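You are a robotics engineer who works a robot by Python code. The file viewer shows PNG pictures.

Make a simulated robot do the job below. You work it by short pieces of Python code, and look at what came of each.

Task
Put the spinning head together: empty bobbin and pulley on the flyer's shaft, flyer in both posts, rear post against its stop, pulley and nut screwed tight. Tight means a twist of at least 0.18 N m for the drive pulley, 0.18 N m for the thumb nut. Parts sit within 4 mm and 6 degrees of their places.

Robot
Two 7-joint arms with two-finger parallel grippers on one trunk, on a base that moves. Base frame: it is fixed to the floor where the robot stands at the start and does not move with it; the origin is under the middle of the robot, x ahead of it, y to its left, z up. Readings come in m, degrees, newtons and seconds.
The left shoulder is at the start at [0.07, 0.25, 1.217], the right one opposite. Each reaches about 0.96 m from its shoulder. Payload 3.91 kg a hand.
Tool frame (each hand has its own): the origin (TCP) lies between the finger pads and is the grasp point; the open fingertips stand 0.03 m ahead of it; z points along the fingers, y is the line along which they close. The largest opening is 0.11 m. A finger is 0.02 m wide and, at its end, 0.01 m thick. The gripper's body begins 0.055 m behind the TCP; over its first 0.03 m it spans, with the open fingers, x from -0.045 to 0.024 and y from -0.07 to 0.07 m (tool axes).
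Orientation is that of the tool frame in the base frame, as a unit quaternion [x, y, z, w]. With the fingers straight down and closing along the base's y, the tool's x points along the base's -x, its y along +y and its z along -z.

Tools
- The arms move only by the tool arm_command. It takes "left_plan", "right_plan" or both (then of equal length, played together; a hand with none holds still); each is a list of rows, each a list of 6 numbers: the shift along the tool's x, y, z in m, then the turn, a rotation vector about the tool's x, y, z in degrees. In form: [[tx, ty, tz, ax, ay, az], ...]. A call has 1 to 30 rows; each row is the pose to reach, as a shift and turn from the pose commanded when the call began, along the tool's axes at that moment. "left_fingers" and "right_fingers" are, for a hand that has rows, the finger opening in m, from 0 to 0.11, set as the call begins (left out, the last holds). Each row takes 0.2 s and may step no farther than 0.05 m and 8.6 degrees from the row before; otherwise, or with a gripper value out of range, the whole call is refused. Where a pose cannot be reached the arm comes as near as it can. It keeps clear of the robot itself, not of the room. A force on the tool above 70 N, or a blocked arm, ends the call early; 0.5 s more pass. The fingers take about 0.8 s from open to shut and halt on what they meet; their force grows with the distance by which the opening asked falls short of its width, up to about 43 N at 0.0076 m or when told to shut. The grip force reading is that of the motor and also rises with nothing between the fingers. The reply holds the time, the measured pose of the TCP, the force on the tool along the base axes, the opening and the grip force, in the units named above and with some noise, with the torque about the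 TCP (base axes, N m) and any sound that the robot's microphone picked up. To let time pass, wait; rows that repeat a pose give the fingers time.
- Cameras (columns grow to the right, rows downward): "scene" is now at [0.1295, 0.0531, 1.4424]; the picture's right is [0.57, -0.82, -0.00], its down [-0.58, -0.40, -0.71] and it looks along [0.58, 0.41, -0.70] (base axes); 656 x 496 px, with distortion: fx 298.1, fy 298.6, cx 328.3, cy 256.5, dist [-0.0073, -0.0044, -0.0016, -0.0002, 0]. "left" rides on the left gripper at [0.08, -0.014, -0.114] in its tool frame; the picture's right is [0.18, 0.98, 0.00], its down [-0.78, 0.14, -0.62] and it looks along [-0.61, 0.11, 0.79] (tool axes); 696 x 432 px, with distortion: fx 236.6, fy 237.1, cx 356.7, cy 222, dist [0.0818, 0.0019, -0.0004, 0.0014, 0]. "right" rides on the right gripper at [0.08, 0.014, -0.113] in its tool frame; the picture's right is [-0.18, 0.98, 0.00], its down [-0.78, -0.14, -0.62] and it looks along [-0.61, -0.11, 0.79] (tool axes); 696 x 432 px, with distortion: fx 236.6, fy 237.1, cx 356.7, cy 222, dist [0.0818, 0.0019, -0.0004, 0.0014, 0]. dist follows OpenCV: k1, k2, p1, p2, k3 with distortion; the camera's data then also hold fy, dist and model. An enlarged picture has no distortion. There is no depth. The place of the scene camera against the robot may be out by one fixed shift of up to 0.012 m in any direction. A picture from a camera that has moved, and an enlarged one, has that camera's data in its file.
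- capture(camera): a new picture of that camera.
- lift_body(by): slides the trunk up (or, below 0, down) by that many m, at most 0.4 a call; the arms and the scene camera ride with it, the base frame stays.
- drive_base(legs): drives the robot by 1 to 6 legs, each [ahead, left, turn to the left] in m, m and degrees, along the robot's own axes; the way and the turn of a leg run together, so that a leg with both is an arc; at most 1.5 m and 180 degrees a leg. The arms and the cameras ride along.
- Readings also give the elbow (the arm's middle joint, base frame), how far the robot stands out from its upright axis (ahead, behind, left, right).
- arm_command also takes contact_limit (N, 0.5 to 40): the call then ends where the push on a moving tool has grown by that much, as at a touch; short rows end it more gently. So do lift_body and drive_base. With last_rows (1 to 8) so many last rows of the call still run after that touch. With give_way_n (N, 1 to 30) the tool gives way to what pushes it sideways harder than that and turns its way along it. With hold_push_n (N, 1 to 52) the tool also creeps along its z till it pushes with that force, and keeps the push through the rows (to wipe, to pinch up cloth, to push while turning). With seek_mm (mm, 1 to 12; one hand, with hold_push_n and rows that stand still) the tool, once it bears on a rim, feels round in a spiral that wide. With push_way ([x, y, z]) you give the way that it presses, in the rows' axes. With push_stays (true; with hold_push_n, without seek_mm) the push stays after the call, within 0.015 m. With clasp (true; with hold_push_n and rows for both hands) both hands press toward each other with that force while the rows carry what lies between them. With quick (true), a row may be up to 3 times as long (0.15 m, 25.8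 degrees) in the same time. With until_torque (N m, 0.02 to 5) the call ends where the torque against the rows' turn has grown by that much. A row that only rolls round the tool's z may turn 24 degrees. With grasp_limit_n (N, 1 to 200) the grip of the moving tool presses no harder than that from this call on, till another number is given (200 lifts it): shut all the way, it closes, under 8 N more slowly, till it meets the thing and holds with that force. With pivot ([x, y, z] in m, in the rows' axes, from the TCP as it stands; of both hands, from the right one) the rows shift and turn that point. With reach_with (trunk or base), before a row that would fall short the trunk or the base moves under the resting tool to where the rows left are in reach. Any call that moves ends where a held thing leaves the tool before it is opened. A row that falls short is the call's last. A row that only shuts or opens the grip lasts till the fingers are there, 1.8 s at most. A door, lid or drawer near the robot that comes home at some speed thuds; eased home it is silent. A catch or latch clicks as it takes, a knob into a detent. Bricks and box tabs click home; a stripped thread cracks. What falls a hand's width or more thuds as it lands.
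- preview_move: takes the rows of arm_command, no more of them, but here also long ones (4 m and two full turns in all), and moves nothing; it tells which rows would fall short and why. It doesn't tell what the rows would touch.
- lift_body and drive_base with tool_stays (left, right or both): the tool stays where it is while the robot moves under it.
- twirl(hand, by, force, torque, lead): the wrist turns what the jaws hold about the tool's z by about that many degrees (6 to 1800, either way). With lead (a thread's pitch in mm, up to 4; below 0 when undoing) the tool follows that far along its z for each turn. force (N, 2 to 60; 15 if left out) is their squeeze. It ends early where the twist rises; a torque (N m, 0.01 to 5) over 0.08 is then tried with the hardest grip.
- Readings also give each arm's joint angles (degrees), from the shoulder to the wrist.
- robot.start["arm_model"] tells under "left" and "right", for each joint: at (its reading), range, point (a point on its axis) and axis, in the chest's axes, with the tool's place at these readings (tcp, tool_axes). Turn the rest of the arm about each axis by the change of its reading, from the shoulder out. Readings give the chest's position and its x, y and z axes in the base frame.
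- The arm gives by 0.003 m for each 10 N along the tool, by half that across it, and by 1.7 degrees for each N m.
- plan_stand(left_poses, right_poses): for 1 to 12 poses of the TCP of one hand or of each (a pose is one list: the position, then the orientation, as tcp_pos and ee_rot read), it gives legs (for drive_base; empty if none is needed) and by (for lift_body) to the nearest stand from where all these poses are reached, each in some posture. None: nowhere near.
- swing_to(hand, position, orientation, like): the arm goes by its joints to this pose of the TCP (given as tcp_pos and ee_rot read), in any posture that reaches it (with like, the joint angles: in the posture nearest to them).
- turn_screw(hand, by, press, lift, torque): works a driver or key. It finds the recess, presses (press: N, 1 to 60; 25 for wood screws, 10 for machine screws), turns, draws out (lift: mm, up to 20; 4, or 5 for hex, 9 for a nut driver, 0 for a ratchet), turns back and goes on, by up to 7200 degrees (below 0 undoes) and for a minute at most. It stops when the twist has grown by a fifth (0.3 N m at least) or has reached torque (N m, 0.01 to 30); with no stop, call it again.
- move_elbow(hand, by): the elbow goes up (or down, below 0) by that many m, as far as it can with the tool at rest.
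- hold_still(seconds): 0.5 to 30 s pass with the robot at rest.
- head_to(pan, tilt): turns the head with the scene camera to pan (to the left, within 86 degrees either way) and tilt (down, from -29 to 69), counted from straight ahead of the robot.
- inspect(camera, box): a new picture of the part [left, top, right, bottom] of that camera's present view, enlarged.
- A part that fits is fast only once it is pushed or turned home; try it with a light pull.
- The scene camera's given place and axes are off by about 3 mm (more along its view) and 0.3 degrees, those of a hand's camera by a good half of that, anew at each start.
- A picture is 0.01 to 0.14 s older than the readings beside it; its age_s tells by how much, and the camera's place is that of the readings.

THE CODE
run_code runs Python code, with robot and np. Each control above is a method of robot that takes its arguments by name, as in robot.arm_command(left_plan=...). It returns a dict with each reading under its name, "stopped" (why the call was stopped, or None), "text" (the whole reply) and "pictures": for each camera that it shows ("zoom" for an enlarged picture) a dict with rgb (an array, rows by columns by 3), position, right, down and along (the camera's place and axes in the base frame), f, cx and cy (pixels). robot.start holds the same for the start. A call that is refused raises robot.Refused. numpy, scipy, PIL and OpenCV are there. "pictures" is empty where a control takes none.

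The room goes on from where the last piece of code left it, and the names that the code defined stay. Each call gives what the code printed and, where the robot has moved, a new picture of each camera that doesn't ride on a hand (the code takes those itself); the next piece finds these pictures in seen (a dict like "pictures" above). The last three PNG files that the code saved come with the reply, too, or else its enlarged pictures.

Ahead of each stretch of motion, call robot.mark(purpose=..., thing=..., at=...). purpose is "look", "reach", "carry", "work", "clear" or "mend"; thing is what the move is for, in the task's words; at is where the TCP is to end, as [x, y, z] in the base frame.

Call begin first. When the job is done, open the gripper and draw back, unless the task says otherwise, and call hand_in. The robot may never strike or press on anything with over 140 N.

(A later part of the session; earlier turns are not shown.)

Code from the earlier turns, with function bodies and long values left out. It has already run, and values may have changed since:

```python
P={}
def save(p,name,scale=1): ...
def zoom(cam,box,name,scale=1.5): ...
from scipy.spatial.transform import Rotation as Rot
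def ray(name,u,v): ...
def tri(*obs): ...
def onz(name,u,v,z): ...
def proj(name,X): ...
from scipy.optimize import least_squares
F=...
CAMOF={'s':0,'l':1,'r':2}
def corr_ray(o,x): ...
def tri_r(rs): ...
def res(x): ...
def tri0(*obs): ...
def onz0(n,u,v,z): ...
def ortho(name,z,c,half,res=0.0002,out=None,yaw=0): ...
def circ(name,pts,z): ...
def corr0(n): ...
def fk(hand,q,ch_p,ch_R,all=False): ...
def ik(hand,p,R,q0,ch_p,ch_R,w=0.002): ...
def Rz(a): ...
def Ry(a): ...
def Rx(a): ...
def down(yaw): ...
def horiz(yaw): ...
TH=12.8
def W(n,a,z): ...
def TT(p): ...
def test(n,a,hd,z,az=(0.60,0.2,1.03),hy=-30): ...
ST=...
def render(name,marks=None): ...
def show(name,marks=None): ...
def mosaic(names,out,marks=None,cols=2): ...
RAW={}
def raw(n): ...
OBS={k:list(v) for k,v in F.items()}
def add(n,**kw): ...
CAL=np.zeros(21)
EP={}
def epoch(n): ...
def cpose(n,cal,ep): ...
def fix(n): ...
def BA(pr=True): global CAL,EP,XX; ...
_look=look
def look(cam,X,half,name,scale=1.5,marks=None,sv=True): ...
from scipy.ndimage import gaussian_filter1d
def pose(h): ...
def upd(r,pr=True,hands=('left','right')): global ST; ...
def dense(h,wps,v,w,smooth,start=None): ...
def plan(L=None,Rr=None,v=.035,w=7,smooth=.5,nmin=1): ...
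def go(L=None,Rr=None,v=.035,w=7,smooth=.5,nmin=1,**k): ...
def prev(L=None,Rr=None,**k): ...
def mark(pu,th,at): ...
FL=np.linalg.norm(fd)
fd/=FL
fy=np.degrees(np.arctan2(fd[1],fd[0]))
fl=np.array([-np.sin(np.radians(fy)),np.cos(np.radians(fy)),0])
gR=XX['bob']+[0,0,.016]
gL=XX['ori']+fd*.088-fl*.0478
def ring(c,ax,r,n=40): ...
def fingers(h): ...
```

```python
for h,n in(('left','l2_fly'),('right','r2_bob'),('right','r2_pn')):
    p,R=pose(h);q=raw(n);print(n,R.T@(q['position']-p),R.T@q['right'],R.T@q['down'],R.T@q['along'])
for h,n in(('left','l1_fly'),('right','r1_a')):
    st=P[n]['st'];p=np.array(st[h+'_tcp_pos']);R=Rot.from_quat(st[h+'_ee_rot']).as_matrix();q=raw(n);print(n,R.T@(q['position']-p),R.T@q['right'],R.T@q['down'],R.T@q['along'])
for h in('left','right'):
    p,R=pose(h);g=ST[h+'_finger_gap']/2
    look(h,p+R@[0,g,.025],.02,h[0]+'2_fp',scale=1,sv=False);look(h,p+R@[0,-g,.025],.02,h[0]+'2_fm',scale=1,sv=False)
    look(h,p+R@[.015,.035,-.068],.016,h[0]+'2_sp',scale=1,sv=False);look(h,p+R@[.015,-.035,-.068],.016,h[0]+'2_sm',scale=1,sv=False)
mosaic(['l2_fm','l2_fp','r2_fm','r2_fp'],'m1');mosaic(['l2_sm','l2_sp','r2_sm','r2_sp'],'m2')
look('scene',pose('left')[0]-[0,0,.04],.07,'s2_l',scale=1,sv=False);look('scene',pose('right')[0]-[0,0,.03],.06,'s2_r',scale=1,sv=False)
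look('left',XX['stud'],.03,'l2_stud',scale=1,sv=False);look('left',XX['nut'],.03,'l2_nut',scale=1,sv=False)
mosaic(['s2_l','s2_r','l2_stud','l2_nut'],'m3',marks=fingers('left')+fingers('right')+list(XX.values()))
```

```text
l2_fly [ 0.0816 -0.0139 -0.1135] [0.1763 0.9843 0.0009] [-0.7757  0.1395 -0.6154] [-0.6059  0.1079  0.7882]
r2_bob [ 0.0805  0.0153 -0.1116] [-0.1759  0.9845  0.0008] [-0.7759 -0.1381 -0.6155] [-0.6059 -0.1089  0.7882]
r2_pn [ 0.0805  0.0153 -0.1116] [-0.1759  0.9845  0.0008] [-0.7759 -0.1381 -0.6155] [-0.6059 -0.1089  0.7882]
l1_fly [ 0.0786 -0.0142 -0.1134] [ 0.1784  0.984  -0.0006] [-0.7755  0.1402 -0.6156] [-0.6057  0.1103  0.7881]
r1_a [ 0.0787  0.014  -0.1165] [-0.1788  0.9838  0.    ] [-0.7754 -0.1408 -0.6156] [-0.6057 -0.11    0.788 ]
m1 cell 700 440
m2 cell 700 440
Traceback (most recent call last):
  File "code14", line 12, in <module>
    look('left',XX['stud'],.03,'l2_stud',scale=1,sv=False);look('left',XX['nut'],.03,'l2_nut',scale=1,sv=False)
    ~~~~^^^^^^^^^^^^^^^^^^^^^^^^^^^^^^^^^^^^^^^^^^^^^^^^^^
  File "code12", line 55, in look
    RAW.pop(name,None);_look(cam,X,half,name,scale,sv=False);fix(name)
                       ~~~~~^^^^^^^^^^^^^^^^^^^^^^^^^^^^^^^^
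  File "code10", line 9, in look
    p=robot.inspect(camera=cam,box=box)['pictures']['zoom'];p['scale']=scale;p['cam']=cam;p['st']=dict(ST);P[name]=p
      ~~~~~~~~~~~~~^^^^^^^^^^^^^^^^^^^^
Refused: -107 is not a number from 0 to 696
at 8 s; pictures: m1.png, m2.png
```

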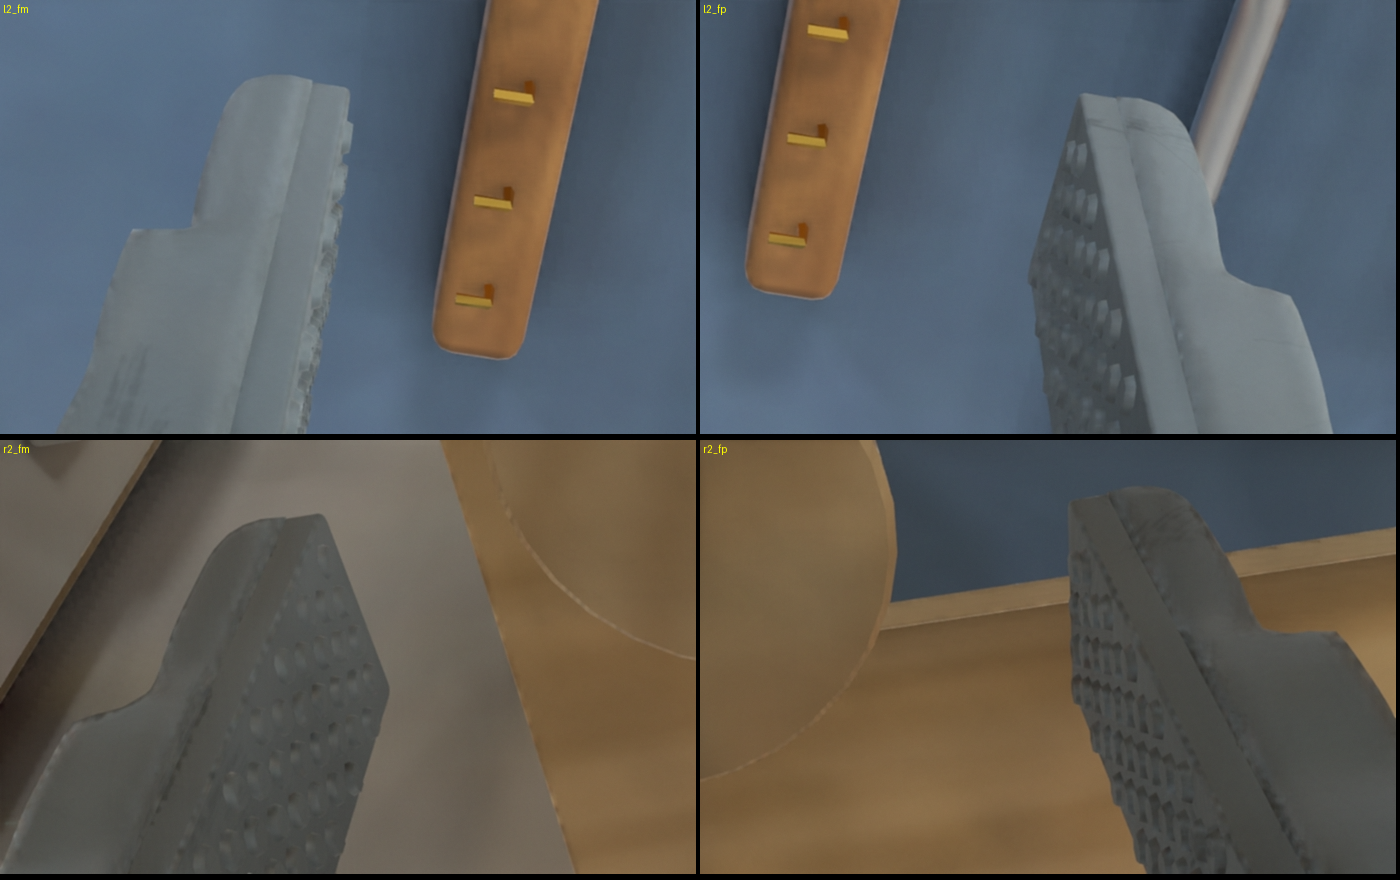

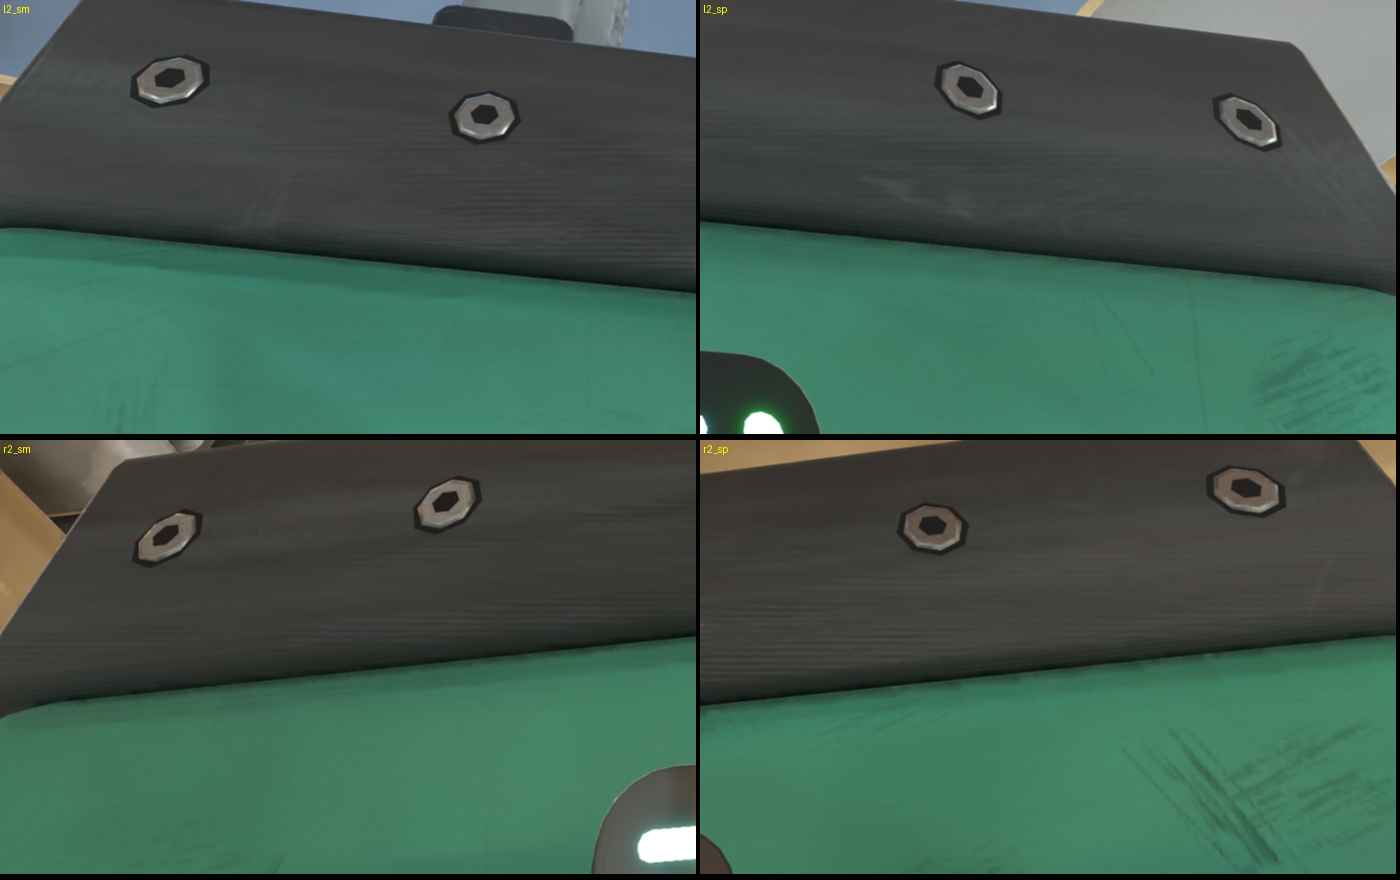

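```python
for h in('left','right'):
    print(h,raw('l2_fly' if h=='left' else 'r2_bob')['position'],raw(h[0]+'2_fp')['position'],raw(h[0]+'2_sm')['position'])
    for i in range(3):
        c=robot.capture(camera=h)['pictures'][h];print(c['position'],c['right'],c['along'])
for h,n in(('left','l_fly'),('right','r_a')):
    st=robot.start;p=np.array(st[h+'_tcp_pos']);R=Rot.from_quat(st[h+'_ee_rot']).as_matrix();q=raw(n);print(n,R.T@(q['position']-p),R.T@q['right'],R.T@q['down'],R.T@q['along'])
print(ST['text']);print(gL+[0,0,.05],gR+[0,0,.035])
mosaic(['s2_l','s2_r'],'m3',marks=fingers('left')+fingers('right')+list(XX.values()))
```

```text
left [0.4859 0.5845 1.0799] [0.4859 0.5845 1.0799] [0.4859 0.5845 1.0799]
[0.4859 0.5845 1.0799] [-0.5029  0.8643 -0.0016] [ 0.5338  0.3092 -0.787 ]
[0.4859 0.5845 1.0799] [-0.5029  0.8643 -0.0016] [ 0.5338  0.3092 -0.787 ]
[0.4859 0.5845 1.0799] [-0.5029  0.8643 -0.0016] [ 0.5338  0.3092 -0.787 ]
right [0.7073 0.1447 1.1406] [0.7073 0.1447 1.1406] [0.7073 0.1447 1.1406]
[0.7073 0.1447 1.1406] [-0.0436  0.9991 -0.0029] [ 0.6136  0.0245 -0.7893]
[0.7073 0.1447 1.1406] [-0.0436  0.9991 -0.0029] [ 0.6136  0.0245 -0.7893]
[0.7073 0.1447 1.1406] [-0.0436  0.9991 -0.0029] [ 0.6136  0.0245 -0.7893]
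l_fly [ 0.0802 -0.0143 -0.1134] [0.1789 0.9839 0.0012] [-0.7749  0.1416 -0.6161] [-0.6064  0.1093  0.7876]
r_a [ 0.0789  0.0126 -0.1152] [-0.1779  0.9841 -0.001 ] [-0.7749 -0.1407 -0.6163] [-0.6066 -0.1087  0.7876]
time: 8.3
left_tcp_pos: [0.558, 0.6255, 0.9666]
left_ee_rot: [-0.174, 0.985, 0.0, 0.001]
left_wrist_force: [-0.1, -0.2, -0.6]
left_torque: [-0.02, 0.03, 0.03]
left_finger_gap: 0.0363
left_gripper_force: 0.0
left_joint angles: [66.9, 50.4, -78.0, 95.3, 74.7, -85.1, 47.0]
left_elbow: [0.2141, 0.7757, 1.1932]
right_tcp_pos: [0.789, 0.1471, 1.0288]
right_ee_rot: [-0.11, 0.994, -0.001, -0.001]
right_wrist_force: [0.0, -0.1, 0.7]
right_torque: [-0.01, -0.04, 0.01]
right_finger_gap: 0.0778
right_gripper_force: 0.0
right_joint angles: [85.3, 35.3, -93.9, 80.0, -92.8, 82.9, -130.8]
right_elbow: [0.5968, -0.1713, 1.2682]
left joints allow a turn about the tool's z of: [220.0, -130.0]
right joints allow a turn about the tool's z of: [300.0, -40.0]
trunk travel left (down, up): [-0.734, 0.206]
robot x, y, heading: [0.0698, 0.1582, 17.0]
stands out: [0.741, 0.29, 0.625, 0.54]
chest position: [0.0736, 0.1601, 1.2962]
chest axes: [[0.9565, 0.2916, -0.0044], [-0.2916, 0.9566, -0.0004], [0.0041, 0.0016, 1.0]]
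head pan, tilt: [3.1, 45.9]
[0.5574 0.6243 0.964 ] [0.7898 0.1451 1.0244]
m3 cell 700 520
at 8 s; pictures: m3.png
```

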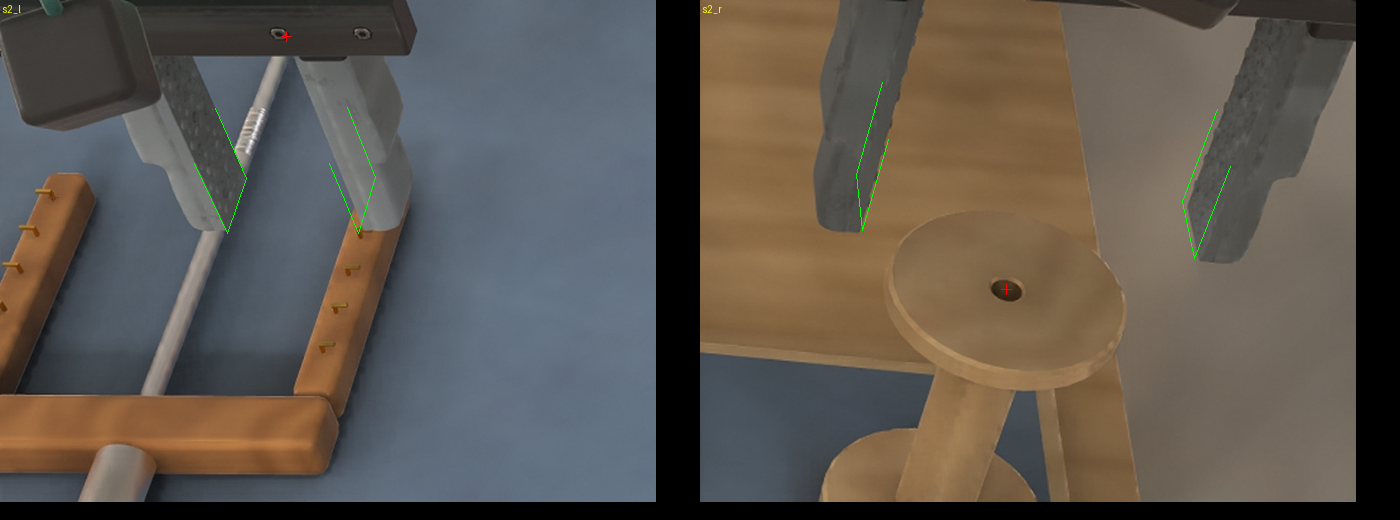

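```python
for i in range(3):
    r=upd(robot.hold_still(seconds=0.5))
    for h in('left','right'):
        c=robot.capture(camera=h)['pictures'][h];print('   cam',h,c['position'],c['right'],c['along'])
    print(r['chest position'],robot.capture(camera='scene')['pictures']['scene']['position'])
```

```text
t 8.8 stopped None {'left_mean force': [-0.16, -0.53, 0.36], 'right_mean force': [-0.07, 0.27, 0.27]}
  left [0.5581, 0.6255, 0.9666] [-0.174, 0.985, 0.0, 0.001] F [0.2, -0.1, 0.0] T [0.0, 0.02, 0.01] gap 0.0363 0.1 q [66.9, 50.4, -78.0, 95.3, 74.7, -85.1, 47.0]
  right [0.7892, 0.147, 1.0289] [-0.11, 0.994, -0.001, -0.001] F [-0.3, -0.3, 0.2] T [0.0, 0.01, -0.01] gap 0.0778 0.0 q [85.3, 35.3, -93.9, 80.0, -92.8, 82.9, -130.8]
   cam left [0.486  0.5846 1.0799] [-0.5028  0.8644 -0.0015] [ 0.5337  0.3091 -0.7871]
   cam right [0.7075 0.1446 1.1407] [-0.0432  0.9991 -0.0029] [ 0.6135  0.0242 -0.7893]
[0.0736, 0.1601, 1.2962] [0.2064 0.205  1.5195]
t 9.3 stopped None {'left_mean force': [0.29, 0.06, -0.18], 'right_mean force': [0.12, 0.05, -0.24]}
  left [0.5581, 0.6254, 0.9666] [-0.174, 0.985, 0.0, 0.001] F [0.1, -0.3, -0.4] T [-0.04, -0.01, -0.03] gap 0.0363 0.1 q [66.9, 50.4, -78.0, 95.3, 74.7, -85.1, 47.0]
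  right [0.7892, 0.147, 1.0289] [-0.11, 0.994, -0.001, -0.001] F [0.3, -0.5, -0.6] T [0.01, -0.01, 0.0] gap 0.0778 0.1 q [85.3, 35.3, -93.9, 80.0, -92.8, 82.9, -130.8]
   cam left [0.486  0.5845 1.0799] [-0.5027  0.8644 -0.0015] [ 0.5338  0.309  -0.7871]
   cam right [0.7075 0.1447 1.1407] [-0.0433  0.9991 -0.0029] [ 0.6136  0.0243 -0.7893]
[0.0736, 0.1601, 1.2962] [0.2064 0.205  1.5195]
t 9.8 stopped None {'left_mean force': [-0.17, -0.46, 0.08], 'right_mean force': [0.24, 0.32, 0.08]}
  left [0.5581, 0.6254, 0.9666] [-0.174, 0.985, 0.0, 0.001] F [0.0, 0.1, -0.2] T [-0.02, 0.01, 0.01] gap 0.0363 0.0 q [66.9, 50.4, -78.0, 95.3, 74.7, -85.1, 47.0]
  right [0.7892, 0.147, 1.0289] [-0.11, 0.994, -0.001, -0.001] F [0.8, 0.8, -0.3] T [-0.02, 0.01, -0.01] gap 0.0778 0.0 q [85.3, 35.3, -93.9, 80.0, -92.8, 82.9, -130.8]
   cam left [0.486  0.5845 1.0799] [-0.5027  0.8645 -0.0015] [ 0.5338  0.309  -0.7871]
   cam right [0.7075 0.1447 1.1407] [-0.0433  0.9991 -0.0028] [ 0.6135  0.0243 -0.7893]
[0.0736, 0.1601, 1.2962] [0.2064 0.205  1.5195]
at 10 s; pictures: scene
```

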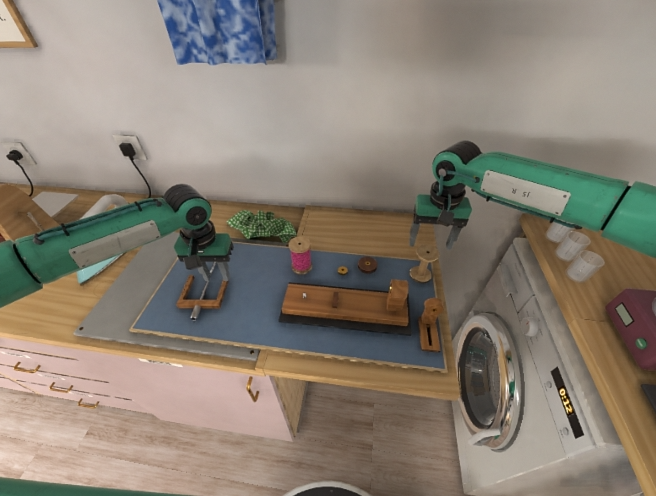

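```python
def tlook(*a,**k):
    try: look(*a,**k);return True
    except Exception as e: print('no view',a[3]);return False
for k in('fb','mat','fpi','stud'):print(k,proj(robot.capture(camera='right')['pictures']['right'],XX[k]),proj(robot.capture(camera='left')['pictures']['left'],XX[k]))
hkR=XX['ori']+fd*.097-fl*.048+[0,0,.008];hkL=XX['ori']+fd*.097+fl*.048+[0,0,.008]
look('left',hkR,.035,'l2_hR',scale=1,sv=False);look('left',hkL,.035,'l2_hL',scale=1,sv=False)
look('scene',XX['ori']+fd*.07,.065,'s2_fly',scale=1.5);tlook('right',XX['fb'],.03,'r2_fb',scale=1,sv=False)
mosaic([n for n in['l2_hR','l2_hL','r2_fb'] if n in P],'m1')
```

```text
fb [1178.993   -11.0535] [  5.1949 284.0826]
mat [    5.0278 -1086.0383] [-3953897.9448 -2395183.2584]
fpi [ 617.3288 -340.7251] [-52888.8609 -13858.0723]
stud [1747.69   -868.8825] [-205.2269  -18.1064]
no view r2_fb
m1 cell 700 440
at 10 s; pictures: s2_fly.png, m1.png
```

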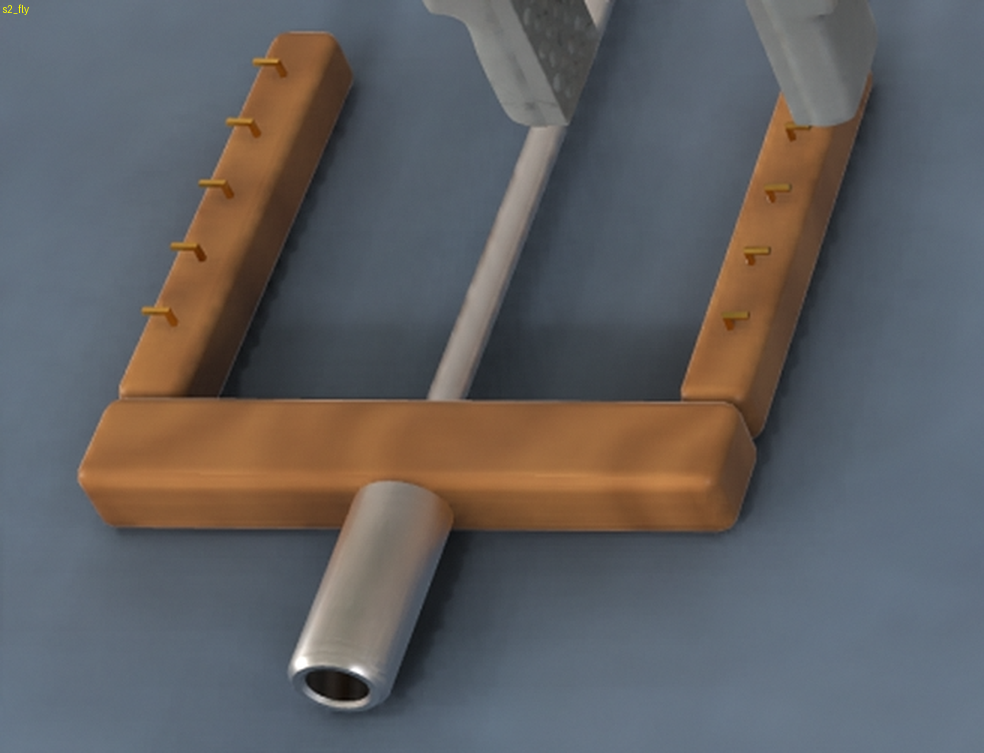

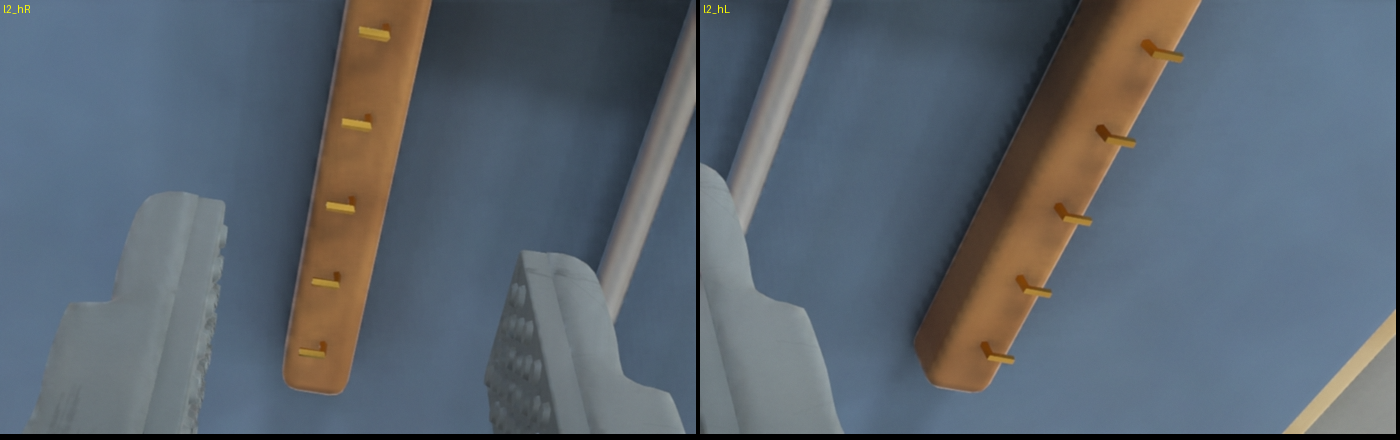

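```python
for k in('hk1','hk2'):OBS.pop(k)
add('s2_fly',hL0=(143,312),hL4=(254,62),hR0=(749,316),ori=(337,685))
add('s1_fly',hL0=(231,429),hL4=(304,265),hR0=(630,433),hR4=(684,268))
add('s_fly',hL0=(257,358),hL4=(371,233),hR0=(637,428),hR4=(737,297))
add('l2_hL',hL0=(483,58),hL4=(314,361));add('l2_hR',hR0=(359,33),hR4=(299,352))
add('l_fly',hL0=(694,277),hL4=(643,430),hR0=(367,326),hR4=(343,471))
add('l1_fly',hL0=(680,249),hL4=(660,413),hR0=(349,205),hR4=(352,373))
add('r2_bob',bob=(528,314));add('r2_pn',pul=(370.5,413),nut=(752.5,192));add('s2_r',bob=(306,290))
def orth(A):
    U,_,Vt=np.linalg.svd(np.array(A,float));return U@Vt
MNT={'l':(np.array([.080,-.014,-.1136]),orth(np.array([[.178,.984,0],[-.7753,.1403,-.6158],[-.606,.1096,.7879]]).T)),
     'r':(np.array([.080,.014,-.1134]),orth(np.array([[-.178,.984,0],[-.7753,-.1403,-.6158],[-.606,-.1096,.7879]]).T))}
HYP='A'
def tcp_of(n):
    st=raw(n).get('st',robot.start);h='left' if n[0]=='l' else 'right'
    return np.array(st[h+'_tcp_pos']),Rot.from_quat(st[h+'_ee_rot']).as_matrix()
def cpose(n,cal,ep):
    p=raw(n);i=CAMOF[n[0]];A=np.array([p['right'],p['down'],p['along']]).T;pos=p['position']
    if i and HYP=='B':
        t,R=tcp_of(n);pos=t+R@MNT[n[0]][0];A=R@MNT[n[0]][1]
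    pos=pos+A@cal[6*i:6*i+3];A2=A@Rot.from_rotvec(cal[6*i+3:6*i+6]).as_matrix()
    if i==0:pos=pos+Rz(0 if epoch(n)=='s' else 17)@cal[18:21]
    e=ep.get(epoch(n))
    if e is not None:pos=pos+e[:3];A2=Rot.from_rotvec(e[3:]).as_matrix()@A2
    return pos,A2
HYP='A';BA();HYP='B';BA()
```

```text
cost 24.1 [ 1.9  1.3  0.7 -2.8 -1.6  2.6 -0.  -0.4 -1.1  2.4  3.   2.5  0.2 -0.3
  0.2  0.5  2.8 -1.8 -1.5 -1.3 -5.2]
nut [0.725  0.3505 0.8949] T [0.7846 0.1812 0.8949] [0.1 0.2 0.1 0.1 0.1 0.1]
pul [0.7688 0.2913 0.8982] T [0.8142 0.1138 0.8982] [0.  0.1 0.1 0.1 0.1 0.2 0.1]
stud [0.5906 0.4049 0.9347] T [0.6657 0.264  0.9347] [0.2 0.3 0.6 0.3]
st1 [0.6285 0.3423 0.9203] T [0.6887 0.1946 0.9203] [0.3 0.7 0.7 0.4 0.3]
st2 [0.6305 0.3308 0.9207] T [0.6882 0.1829 0.9207] [0.2 0.2 0.3 0.4 0.3]
st3 [0.5866 0.3326 0.9196] T [0.6457 0.1944 0.9196] [0.1 0.3 0.3 0.3 0.3]
st4 [0.5888 0.3212 0.9204] T [0.6453 0.1827 0.9204] [0.2 0.4 0.4 0.4 0.4]
sl1 [0.5792 0.0985 0.8917] T [ 0.5866 -0.0323  0.8917] [0.5 0.3 0.3]
sl2 [0.5813 0.0915 0.8914] T [ 0.5871 -0.0395  0.8914] [0.2 0.1 0.2]
fb [0.7058 0.4646 0.9742] T [0.7912 0.2967 0.9742] [0.1 0.1 0.1]
tip [0.6432 0.7064 0.8891] T [0.7838 0.5463 0.8891] [0.6 0.2 0.6 0.9]
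ori [0.4562 0.639  0.8934] T [0.5864 0.522  0.8934] [0.1 0.1 0.  0. ]
rph [0.6333 0.108  0.9522] T [ 0.6415 -0.035   0.9522] [0.2 0.1 0.1 0.2]
bob [0.788  0.1464 0.9736] T [ 0.8008 -0.0318  0.9736] [0.1 0.1 0.2 0.2 0. ]
mat [0.5409 0.0582 0.8833] T [ 0.5404 -0.0631  0.8833] [0. 0.]
fpi [0.6365 0.2113 0.9821] T [0.6675 0.065  0.9821] [0.1 0.1]
hL0 [0.5028 0.7113 0.9017] T [0.6479 0.5823 0.9017] [0.1 0.1 0.3 0.2 0.3 0.3]
hL4 [0.5558 0.7303 0.9005] T [0.7038 0.5891 0.9005] [0.1 0.1 0.2 0.2 0.1 0.3]
hR0 [0.5377 0.6135 0.9011] T [0.6603 0.4791 0.9011] [0.  0.2 0.4 0.  0.2 0.2]
hR4 [0.5904 0.632  0.9001] T [0.7158 0.4855 0.9001] [0.2 0.1 0.1 0.1 0.2]
cost 39.7 [ 2.1  2.2  0.4  1.9  0.2  2.5 -0.8 -0.7 -0.5 -3.3  2.5  1.7  1.4 -0.5
 -1.  -8.2  0.7 -1.9 -1.4 -0.2 -6.8]
nut [0.7271 0.3506 0.8959] T [0.7867 0.1808 0.8959] [0.1 0.2 0.1 0.1 0.1 0.3]
pul [0.7709 0.2915 0.8995] T [0.8163 0.1135 0.8995] [0.1 0.1 0.1 0.  0.1 0.1 0.1]
stud [0.5928 0.4052 0.9348] T [0.6678 0.2638 0.9348] [0.5 0.3 1.  0.3]
st1 [0.6304 0.3424 0.9209] T [0.6906 0.1943 0.9209] [0.2 0.6 0.5 0.3 0.2]
st2 [0.6325 0.331  0.9213] T [0.6901 0.1826 0.9213] [0.2 0.2 0.3 0.4 0.3]
st3 [0.5886 0.3328 0.9199] T [0.6477 0.1941 0.9199] [0.1 0.3 0.3 0.3 0.2]
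st4 [0.5908 0.3213 0.9207] T [0.6473 0.1825 0.9207] [0.3 0.4 0.5 0.6 0.4]
sl1 [0.5811 0.099  0.892 ] T [ 0.5886 -0.0322  0.892 ] [0.6 0.3 0.4]
sl2 [0.5832 0.0921 0.8917] T [ 0.5891 -0.0394  0.8917] [0.2 0.1 0.2]
fb [0.7076 0.4646 0.9753] T [0.7929 0.2963 0.9753] [0.1 0.1 0.1]
tip [0.6457 0.7063 0.8902] T [0.7861 0.5457 0.8902] [0.5 0.1 0.7 0.9]
ori [0.4585 0.6389 0.8939] T [0.5887 0.5214 0.8939] [0.1 0.  0.  0. ]
rph [0.6349 0.1083 0.9525] T [ 0.6431 -0.035   0.9525] [0.2 0.1 0.3 0.2]
bob [0.7898 0.1464 0.9744] T [ 0.8026 -0.0322  0.9744] [0.2 0.1 0.1 0.3 0. ]
mat [0.5429 0.059  0.8837] T [ 0.5425 -0.0627  0.8837] [0. 0.]
fpi [0.6375 0.2116 0.9833] T [0.6685 0.0651 0.9833] [0.1 0.1]
hL0 [0.5052 0.7112 0.9024] T [0.6502 0.5816 0.9024] [0.1 0.1 0.4 0.1 0.3 0.5]
hL4 [0.5581 0.7302 0.9013] T [0.7061 0.5884 0.9013] [0.2 0.2 0.3 0.2 0.1 0.5]
hR0 [0.54   0.6135 0.9017] T [0.6625 0.4786 0.9017] [0.  0.2 0.4 0.2 0.2 0.1]
hR4 [0.5927 0.632  0.901 ] T [0.718 0.485 0.901] [0.3 0.1 0.1 0.  0.3]
at 10 s; pictures: none, as the robot has not moved
```

```python
TOBS=[('l2_fm','left','fn',-1,348,88),('l2_fp','left','fn',1,383,93),('l2_fp','left','ff',1,329,277),
('r2_fm','right','fn',-1,322,73),('r2_fm','right','ff',-1,389,250),('r2_fp','right','fn',1,369,64),('r2_fp','right','ff',1,372,255),
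('l2_sm','left','so',-1,170,77),('l2_sm','left','si',-1,484,114),('l2_sp','left','si',1,270,87),('l2_sp','left','so',1,549,119),
('r2_sm','right','so',-1,166,94),('r2_sm','right','si',-1,445,61),('r2_sp','right','si',1,233,85),('r2_sp','right','so',1,546,47),
('s_hand','left','so',1,283,294),('s_hand','left','si',1,340,310),('s_hand','left','si',-1,487,353),('s_hand','left','so',-1,551,372),('s_hand','left','fn',1,343,584),('s_hand','left','ff',1,385,560),('s_hand','left','fn',-1,631,692),
('s2_l','left','si',-1,278,33),('s2_l','left','so',-1,362,33),('s2_l','left','fn',1,227,231),('s2_l','left','ff',1,247,178),('s2_l','left','fn',-1,361,231),
('s2_r','right','fn',1,160,232),('s2_r','right','fn',-1,497,261),('s2_r','right','ff',-1,486,204)]
TWIN={'s_hand':'l_fly','s2_l':'l2_fly','s2_r':'r2_bob'}
def toolA(p,c):
    A=orth(np.array([p['right'],p['down'],p['along']]).T);R=A@MNT[c][1].T;return p['position']-R@MNT[c][0],R
def tpose(n,ep):
    t,R=tcp_of(n) if HYP=='B' else toolA(raw(n),n[0])
    e=ep.get(epoch(n))
    if e is not None:
        c=t+R@MNT[n[0]][0];Q=Rot.from_rotvec(e[3:]).as_matrix();t=c+e[:3]+Q@(t-c);R=Q@R
    return t,R
T0=np.array([.0095,.0008,.0298,.021,.025,.046,-.064]);TS=np.array([.0005,.0007,.0005,.004,.004,.004,.005,])
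def BA(pr=True,es=.0003):
    global CAL,EP,XX,TP
    ks=[k for k in OBS if len(OBS[k])>1];allo=[o for k in ks for o in OBS[k]]+[(o[0],o[4],o[5]) for o in TOBS]
    names=sorted({o[0] for o in allo});eps=sorted({epoch(n) for n in names});loc={}
    for o in allo:
        p=raw(o[0]);loc[o]=np.array([p['right'],p['down'],p['along']])@ray(p,*o[1:])[1]
    sig=np.r_[[.003]*3,[.005]*3,([.0015]*3+[.003]*3)*2,[.006]*3,np.concatenate([[.0003 if e[0]=='s' else es]*3+[.0008]*3 for e in eps]),TS]
    def f(x):
        ep={e:x[21+6*i:27+6*i] for i,e in enumerate(eps)};C={n:cpose(n,x,ep) for n in names};out=[];tp=T0+x[-7:]
        for k in ks:
            rs=[(C[o[0]][0],C[o[0]][1]@loc[o]) for o in OBS[k]];rs=[(a,b/np.linalg.norm(b)) for a,b in rs];X=tri_r(rs)
            w=.0002 if k in('nut','pul','bob','fb','ori','rph','fpi','mat') or k[0]=='h' else .0005
            for o,d in rs:e=X-o;out.append((e-d*(e@d))/w)
        tc={}
        for n,h,k,sg,u,v in TOBS:
            m=TWIN.get(n,n)
            if m not in tc:tc[m]=tpose(m,ep)
            t,R=tc[m];g=raw(m).get('st',robot.start)[h+'_finger_gap']/2
            q={'fn':[tp[0],sg*(g+tp[1]),tp[2]],'ff':[-tp[0],sg*(g+tp[1]),tp[2]],'si':[tp[3],sg*tp[4],tp[6]],'so':[tp[3],sg*tp[5],tp[6]]}[k]
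            d=C[n][1]@loc[(n,u,v)];d/=np.linalg.norm(d);e=t+R@q-C[n][0];out.append((e-d*(e@d))/((.0003 if k[0]=='f' else .00007)+(.0002 if n[0]=='s' else 0)))
        return np.r_[np.concatenate(out),x/sig]
    so=least_squares(f,np.zeros(len(sig)),x_scale=.001,max_nfev=8);x=so.x;CAL=x[:21];EP={e:x[21+6*i:27+6*i] for i,e in enumerate(eps)};TP=T0+x[-7:]
    for n in list(P):
        if '_' in n:fix(n)
    XX={k:tri(*OBS[k])[0] for k in ks}
    print(HYP,'cost',round(so.cost,1),(CAL*1000).round(1),TP)
    if pr:
        for e in eps:print(e,(EP[e]*1000).round(1))
        for k in ks:print(k,XX[k],'T',TT(XX[k]),tri(*OBS[k])[1].round(1))
HYP='B';BA(False);BA(True,.0015);HYP='A';BA(False);BA(True,.0015)
```

```text
B cost 75.6 [ 3.   3.8 -0.8  3.4 -1.2  2.2 -0.  -1.5 -0.1 -3.   2.2  1.2 -0.3  0.
  1.5 -5.4  2.5 -1.3 -1.4 -0.7 -7.8] [ 0.0099  0.0009  0.0295  0.024   0.0254  0.0462 -0.0645]
B cost 47.1 [ 2.4  2.8 -0.   0.3 -1.1  3.3 -0.1 -1.   0.4  0.1  2.2  2.1 -0.2  0.6
  2.  -0.9  1.5 -1.2 -1.  -1.1 -7.3] [ 0.0099  0.0009  0.0295  0.0236  0.0253  0.0461 -0.0644]
l [ 0.1 -0.2 -0.   0.   0.   0.5]
l1 [ 1.4  0.2 -1.3  0.1 -0.  -0.3]
l2 [-0.  -0.5 -0.5  0.1  0.4 -0.3]
r [-0.1 -0.2  1.7  0.4 -0.3 -0.2]
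r1 [-0.2  0.6  2.6 -0.2 -0.2  0.2]
r2 [-1.2  0.6 -2.1 -0.4  0.1  0.2]
s [ 0.  -0.  -0.2  0.2  0.1 -0.3]
s1 [ 0.  -0.   0.1 -0.1  0.2  0.3]
s2 [-0.1  0.   0.   0.1 -0.2 -0.1]
nut [0.7273 0.3505 0.8927] T [0.7869 0.1806 0.8927] [0.1 0.2 0.1 0.  0.1 0.2]
pul [0.7712 0.2911 0.8961] T [0.8165 0.113  0.8961] [0.  0.1 0.1 0.1 0.2 0.2 0.1]
stud [0.5926 0.4051 0.9325] T [0.6676 0.2637 0.9325] [0.2 0.2 0.6 0.3]
st1 [0.6304 0.3423 0.9181] T [0.6906 0.1941 0.9181] [0.4 0.7 0.8 0.4 0.3]
st2 [0.6324 0.3308 0.9186] T [0.69   0.1824 0.9186] [0.2 0.2 0.3 0.3 0.3]
st3 [0.5884 0.3326 0.9174] T [0.6475 0.194  0.9174] [0.2 0.4 0.3 0.3 0.3]
st4 [0.5906 0.3211 0.9182] T [0.6471 0.1823 0.9182] [0.1 0.4 0.3 0.4 0.3]
sl1 [0.5807 0.098  0.8895] T [ 0.588  -0.0331  0.8895] [0.6 0.3 0.4]
sl2 [0.5828 0.0911 0.8892] T [ 0.5885 -0.0403  0.8892] [0.3 0.1 0.2]
fb [0.7081 0.4648 0.9722] T [0.7935 0.2964 0.9722] [0.1 0.1 0.1]
tip [0.645  0.7064 0.888 ] T [0.7855 0.546  0.888 ] [0.5 0.2 0.6 0.9]
ori [0.4579 0.6394 0.8915] T [0.5882 0.5221 0.8915] [0.2 0.2 0.  0. ]
rph [0.635  0.1074 0.9499] T [ 0.643  -0.036   0.9499] [0.1 0.2 0.1 0.2]
bob [0.7903 0.1457 0.9713] T [ 0.8029 -0.033   0.9713] [0.2 0.  0.1 0.2 0.1]
mat [0.5424 0.0579 0.8813] T [ 0.5417 -0.0637  0.8813] [0.1 0.1]
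fpi [0.6384 0.211  0.9796] T [0.6693 0.0643 0.9796] [0.1 0.1]
hL0 [0.5046 0.7116 0.9003] T [0.6497 0.5821 0.9003] [0.1 0.  0.2 0.1 0.2 0.1]
hL4 [0.5576 0.7304 0.8993] T [0.7055 0.5888 0.8993] [0.2 0.1 0.2 0.1 0.1 0.2]
hR0 [0.5396 0.6138 0.8994] T [0.6621 0.479  0.8994] [0.1 0.3 0.3 0.2 0.  0.3]
hR4 [0.5923 0.6323 0.8986] T [0.7176 0.4854 0.8986] [0.2 0.1 0.1 0.1 0.2]
A cost 47.4 [ 3.   2.9 -0.4 -0.8 -2.5  1.9 -0.2 -0.6  0.4  2.2  3.1  1.9 -0.3  1.
  1.9  2.   2.8 -2.4 -0.3 -1.1 -6.8] [ 0.0098  0.0009  0.0296  0.0234  0.0254  0.0462 -0.0644]
A cost 41.8 [ 2.   2.7 -0.2 -0.6 -0.9  2.6 -0.1 -0.8  0.4  1.4  2.2  2.3 -0.2  0.8
  2.   0.7  1.6 -1.7 -0.5 -1.2 -6.6] [ 0.0098  0.0009  0.0295  0.0235  0.0253  0.0461 -0.0644]
l [ 0.2  0.4  0.5  0.1 -0.   0.2]
l1 [ 0.3 -0.2 -0.8  0.1  0.  -0.3]
l2 [ 1.1  0.  -0.1  0.   0.3  0. ]
r [-0.8  0.4  0.4  0.2 -0.2 -0. ]
r1 [-0.8  0.4  0.5 -0.4  0.   0.5]
r2 [ 0.1 -0.6 -0.1 -0.1 -0.1 -0.2]
s [ 0.  -0.  -0.1  0.3  0.1 -0.3]
s1 [ 0.  -0.   0.1 -0.2  0.2  0.3]
s2 [-0.1  0.   0.  -0.1 -0.2 -0. ]
nut [0.7272 0.3504 0.893 ] T [0.7867 0.1806 0.893 ] [0.1 0.2 0.1 0.1 0.1 0.1]
pul [0.7711 0.2911 0.8964] T [0.8164 0.113  0.8964] [0.1 0.1 0.1 0.1 0.2 0.2 0.1]
stud [0.5924 0.405  0.9329] T [0.6674 0.2637 0.9329] [0.2 0.2 0.5 0.3]
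st1 [0.6303 0.3422 0.9184] T [0.6905 0.1941 0.9184] [0.4 0.8 0.8 0.5 0.4]
st2 [0.6324 0.3307 0.9189] T [0.6899 0.1824 0.9189] [0.3 0.3 0.3 0.4 0.3]
st3 [0.5883 0.3325 0.9178] T [0.6474 0.1939 0.9178] [0.2 0.3 0.3 0.3 0.3]
st4 [0.5905 0.321  0.9185] T [0.647  0.1822 0.9185] [0.1 0.4 0.3 0.3 0.3]
sl1 [0.5807 0.0978 0.8899] T [ 0.588  -0.0333  0.8899] [0.6 0.4 0.3]
sl2 [0.5828 0.0908 0.8896] T [ 0.5885 -0.0405  0.8896] [0.3 0.1 0.2]
fb [0.708  0.4649 0.9724] T [0.7934 0.2965 0.9724] [0.1 0.1 0.1]
tip [0.6447 0.7064 0.888 ] T [0.7852 0.546  0.888 ] [0.5 0.2 0.5 0.9]
ori [0.4576 0.6393 0.8916] T [0.5879 0.522  0.8916] [0.2 0.2 0.  0. ]
rph [0.635  0.1072 0.9504] T [ 0.643  -0.0361  0.9504] [0.1 0.2 0.1 0.2]
bob [0.7905 0.1457 0.9716] T [ 0.8032 -0.0331  0.9716] [0.2 0.1 0.2 0.2 0.1]
mat [0.5423 0.0575 0.8818] T [ 0.5416 -0.0641  0.8818] [0. 0.]
fpi [0.6386 0.2109 0.9798] T [0.6695 0.0642 0.9798] [0.1 0.1]
hL0 [0.5043 0.7115 0.9003] T [0.6494 0.5821 0.9003] [0.1 0.1 0.2 0.  0.2 0.1]
hL4 [0.5573 0.7304 0.8993] T [0.7052 0.5888 0.8993] [0.2 0.  0.2 0.  0.  0.2]
hR0 [0.5393 0.6137 0.8995] T [0.6618 0.479  0.8995] [0.1 0.2 0.3 0.1 0.1 0.3]
hR4 [0.592  0.6322 0.8988] T [0.7173 0.4853 0.8988] [0.2 0.1 0.1 0.1 0.2]
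at 10 s; pictures: none, as the robot has not moved
```

```python
BA(False,.0007)
CUR={}
def refresh():
    for h in('left','right'):CUR[h]=toolA(robot.capture(camera=h)['pictures'][h],h[0])
def pose(h):return CUR[h][0].copy(),CUR[h][1].copy()
_upd=upd
def upd(r,pr=True,hands=('left','right')):
    _upd(r,pr,hands);refresh()
    if pr:
        for h in hands:p,R=pose(h);print('  camTCP',h,p,'T',TT(p),'z',R[:,2],'x',R[:,0])
    return r
refresh()
hd_=(XX['hL4']+XX['hR4']-XX['hL0']-XX['hR0']);hd_/=np.linalg.norm(hd_)
fd=XX['tip']-XX['ori'];FL=np.linalg.norm(fd);fd/=FL;print(fd,hd_,FL)
fy=np.degrees(np.arctan2(fd[1],fd[0]));fl=np.array([-np.sin(np.radians(fy)),np.cos(np.radians(fy)),0]);fu=np.cross(fd,fl)
RF0=np.c_[fd,fl,fu];OF0=XX['ori'].copy()
FM={k:RF0.T@(XX[k]-OF0) for k in('ori','tip','hL0','hL4','hR0','hR4')};print(FM)
for uv in[(341,30),(426,30),(285,370),(351,370)]:print(RF0.T@(onz('l2_hR',*uv,.894)-OF0))
RgL=np.c_[-fd,fl,-fu];gL=OF0+RF0@[.088,-.048,.0232];print(gL)
gR=XX['bob']+[0,0,.018]
oL=tpose('l2_fly',EP)[0]-pose('left')[0];oR=tpose('r2_bob',EP)[0]-pose('right')[0];print(oL,oR)
mark('reach','flyer and empty bobbin',gL)
go(L=[(gL-oL,RgL)],Rr=[(gR-oR,down(TH))],v=.015)
look('left',gL-[0,0,.024],.04,'l3_g',scale=1,sv=False);look('right',XX['bob'],.05,'r3_g',scale=1,sv=False)
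look('scene',gL-[0,0,.024],.035,'s3_l',scale=1,sv=False);look('scene',XX['bob'],.05,'s3_r',scale=1,sv=False)
p,R=pose('right')
mosaic(['l3_g','r3_g','s3_l','s3_r'],'m1',marks=[p+R@[0,0,.018],pose('left')[0]+pose('left')[1]@[0,0,.017]])
```

```text
A cost 44.0 [ 2.4  2.8 -0.3 -0.8 -1.7  2.3 -0.2 -0.7  0.4  1.7  2.7  2.1 -0.2  0.9
  2.   1.4  2.2 -2.  -0.4 -1.3 -6.7] [ 0.0098  0.0009  0.0296  0.0234  0.0253  0.0461 -0.0644]
[ 0.941   0.338  -0.0183] [ 0.9426  0.3336 -0.0161] 0.1987885120504471
{'ori': array([0., 0., 0.]), 'tip': array([0.1988, 0.    , 0.    ]), 'hL0': array([0.0682, 0.0523, 0.0099]), 'hL4': array([0.1244, 0.0522, 0.0099]), 'hR0': array([ 0.068 , -0.0517,  0.0092]), 'hR4': array([ 0.1239, -0.0521,  0.0094])}
[ 0.0701 -0.0541  0.0037]
[ 0.0678 -0.0417  0.0036]
[ 0.1313 -0.0538  0.0048]
[ 0.1292 -0.0422  0.0048]
[0.5567 0.624  0.9132]
[ 0.0006 -0.     -0.0001] [-0.0001 -0.0004 -0.0004]
t 11.3 stopped None {"left joints allow a turn about the tool's z of": [220.0, -130.0], "right joints allow a turn about the tool's z of": [300.0, -40.0]}
  left [0.5569, 0.624, 0.9115] [-0.173, 0.985, -0.003, -0.009] F [-0.3, -0.1, 0.3] T [-0.01, -0.03, -0.03] gap 0.0363 0.0 q [62.6, 48.4, -79.1, 91.4, 72.4, -81.2, 45.6]
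  right [0.7894, 0.1436, 0.9889] [-0.112, 0.994, 0.002, 0.002] F [0.6, 0.2, 0.1] T [0.01, -0.01, -0.01] gap 0.0778 0.1 q [82.2, 35.2, -94.6, 78.7, -94.6, 79.4, -131.7]
  camTCP left [0.5559 0.6221 0.9116] T [0.6799 0.4835 0.9116] z [-0.0206 -0.0075 -0.9998] x [-0.9401 -0.3401  0.022 ]
  camTCP right [0.7902 0.143  0.9894] T [ 0.8022 -0.0356  0.9894] z [ 0.0003  0.0068 -1.    ] x [-0.9755 -0.2198 -0.0018]
m1 cell 700 520
at 11 s; pictures: scene, m1.png
```

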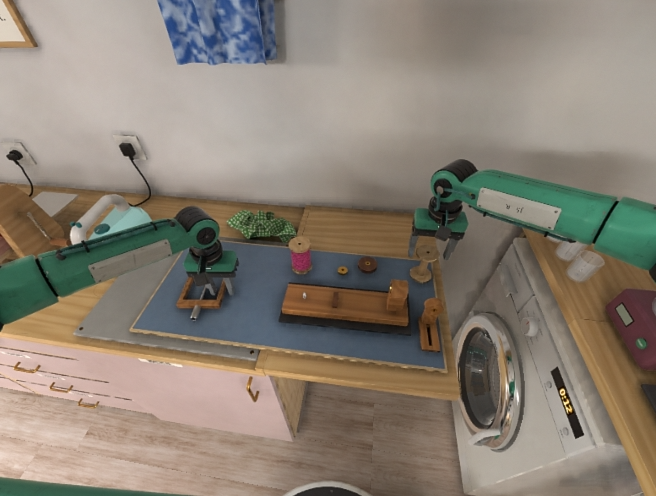

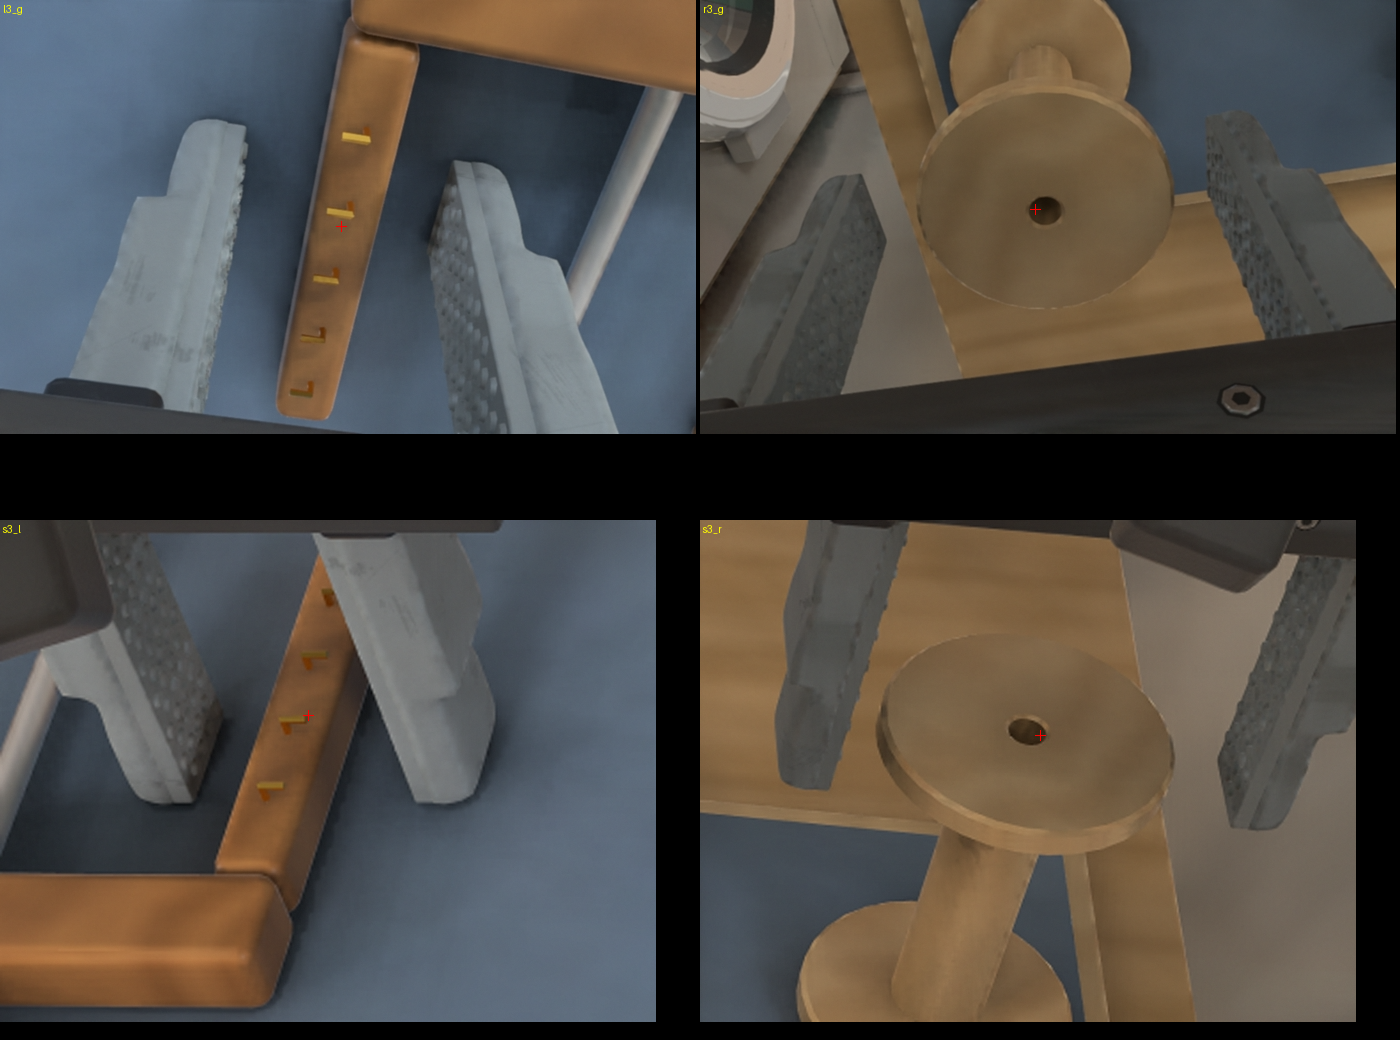

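```python
mark('reach','flyer and empty bobbin',gL)
r=upd(robot.arm_command(left_plan=[[0,.001,-.0006,0,0,0]]*3,right_plan=[[0,.002,0,0,0,0]]*3,left_fingers=0.0,right_fingers=0.051))
look('left',OF0+fd*.09,.09,'l4_g',scale=1,sv=False);look('right',XX['bob'],.05,'r4_g',scale=1,sv=False)
look('scene',OF0+fd*.09,.09,'s4_l',scale=1,sv=False);look('scene',XX['bob']-[0,0,.04],.07,'s4_r',scale=1,sv=False)
p,R=pose('right')
mosaic(['l4_g','r4_g','s4_l','s4_r'],'m1',marks=[p+R@[0,0,.018]]+[XX[k] for k in FM])
```

```text
t 12.5 stopped None {'left_mean force': [-0.22, 0.11, 0.04], 'right_mean force': [-0.19, -0.03, -0.17], "left joints allow a turn about the tool's z of": [220.0, -130.0], "right joints allow a turn about the tool's z of": [300.0, -40.0]}
  left [0.5564, 0.6253, 0.9117] [-0.168, 0.986, -0.003, -0.009] F [-0.3, -0.1, 0.0] T [-0.03, -0.04, -0.01] gap 0.0109 43.2 q [62.6, 48.6, -79.0, 91.4, 72.5, -81.2, 44.9]
  right [0.7921, 0.1466, 0.9892] [-0.112, 0.994, 0.001, 0.001] F [0.2, 0.4, 0.0] T [-0.03, 0.0, 0.02] gap 0.0568 26.3 q [82.3, 34.7, -94.5, 78.1, -94.4, 79.6, -131.8]
  camTCP left [0.556  0.6229 0.912 ] T [0.6802 0.4842 0.912 ] z [-0.0189 -0.0108 -0.9998] x [-0.9429 -0.3324  0.0214]
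  camTCP right [0.7918 0.1461 0.9903] T [ 0.8045 -0.033   0.9903] z [-0.0008  0.0048 -1.    ] x [-0.9755 -0.2202 -0.0003]
m1 cell 700 520
at 13 s; pictures: scene, m1.png
```

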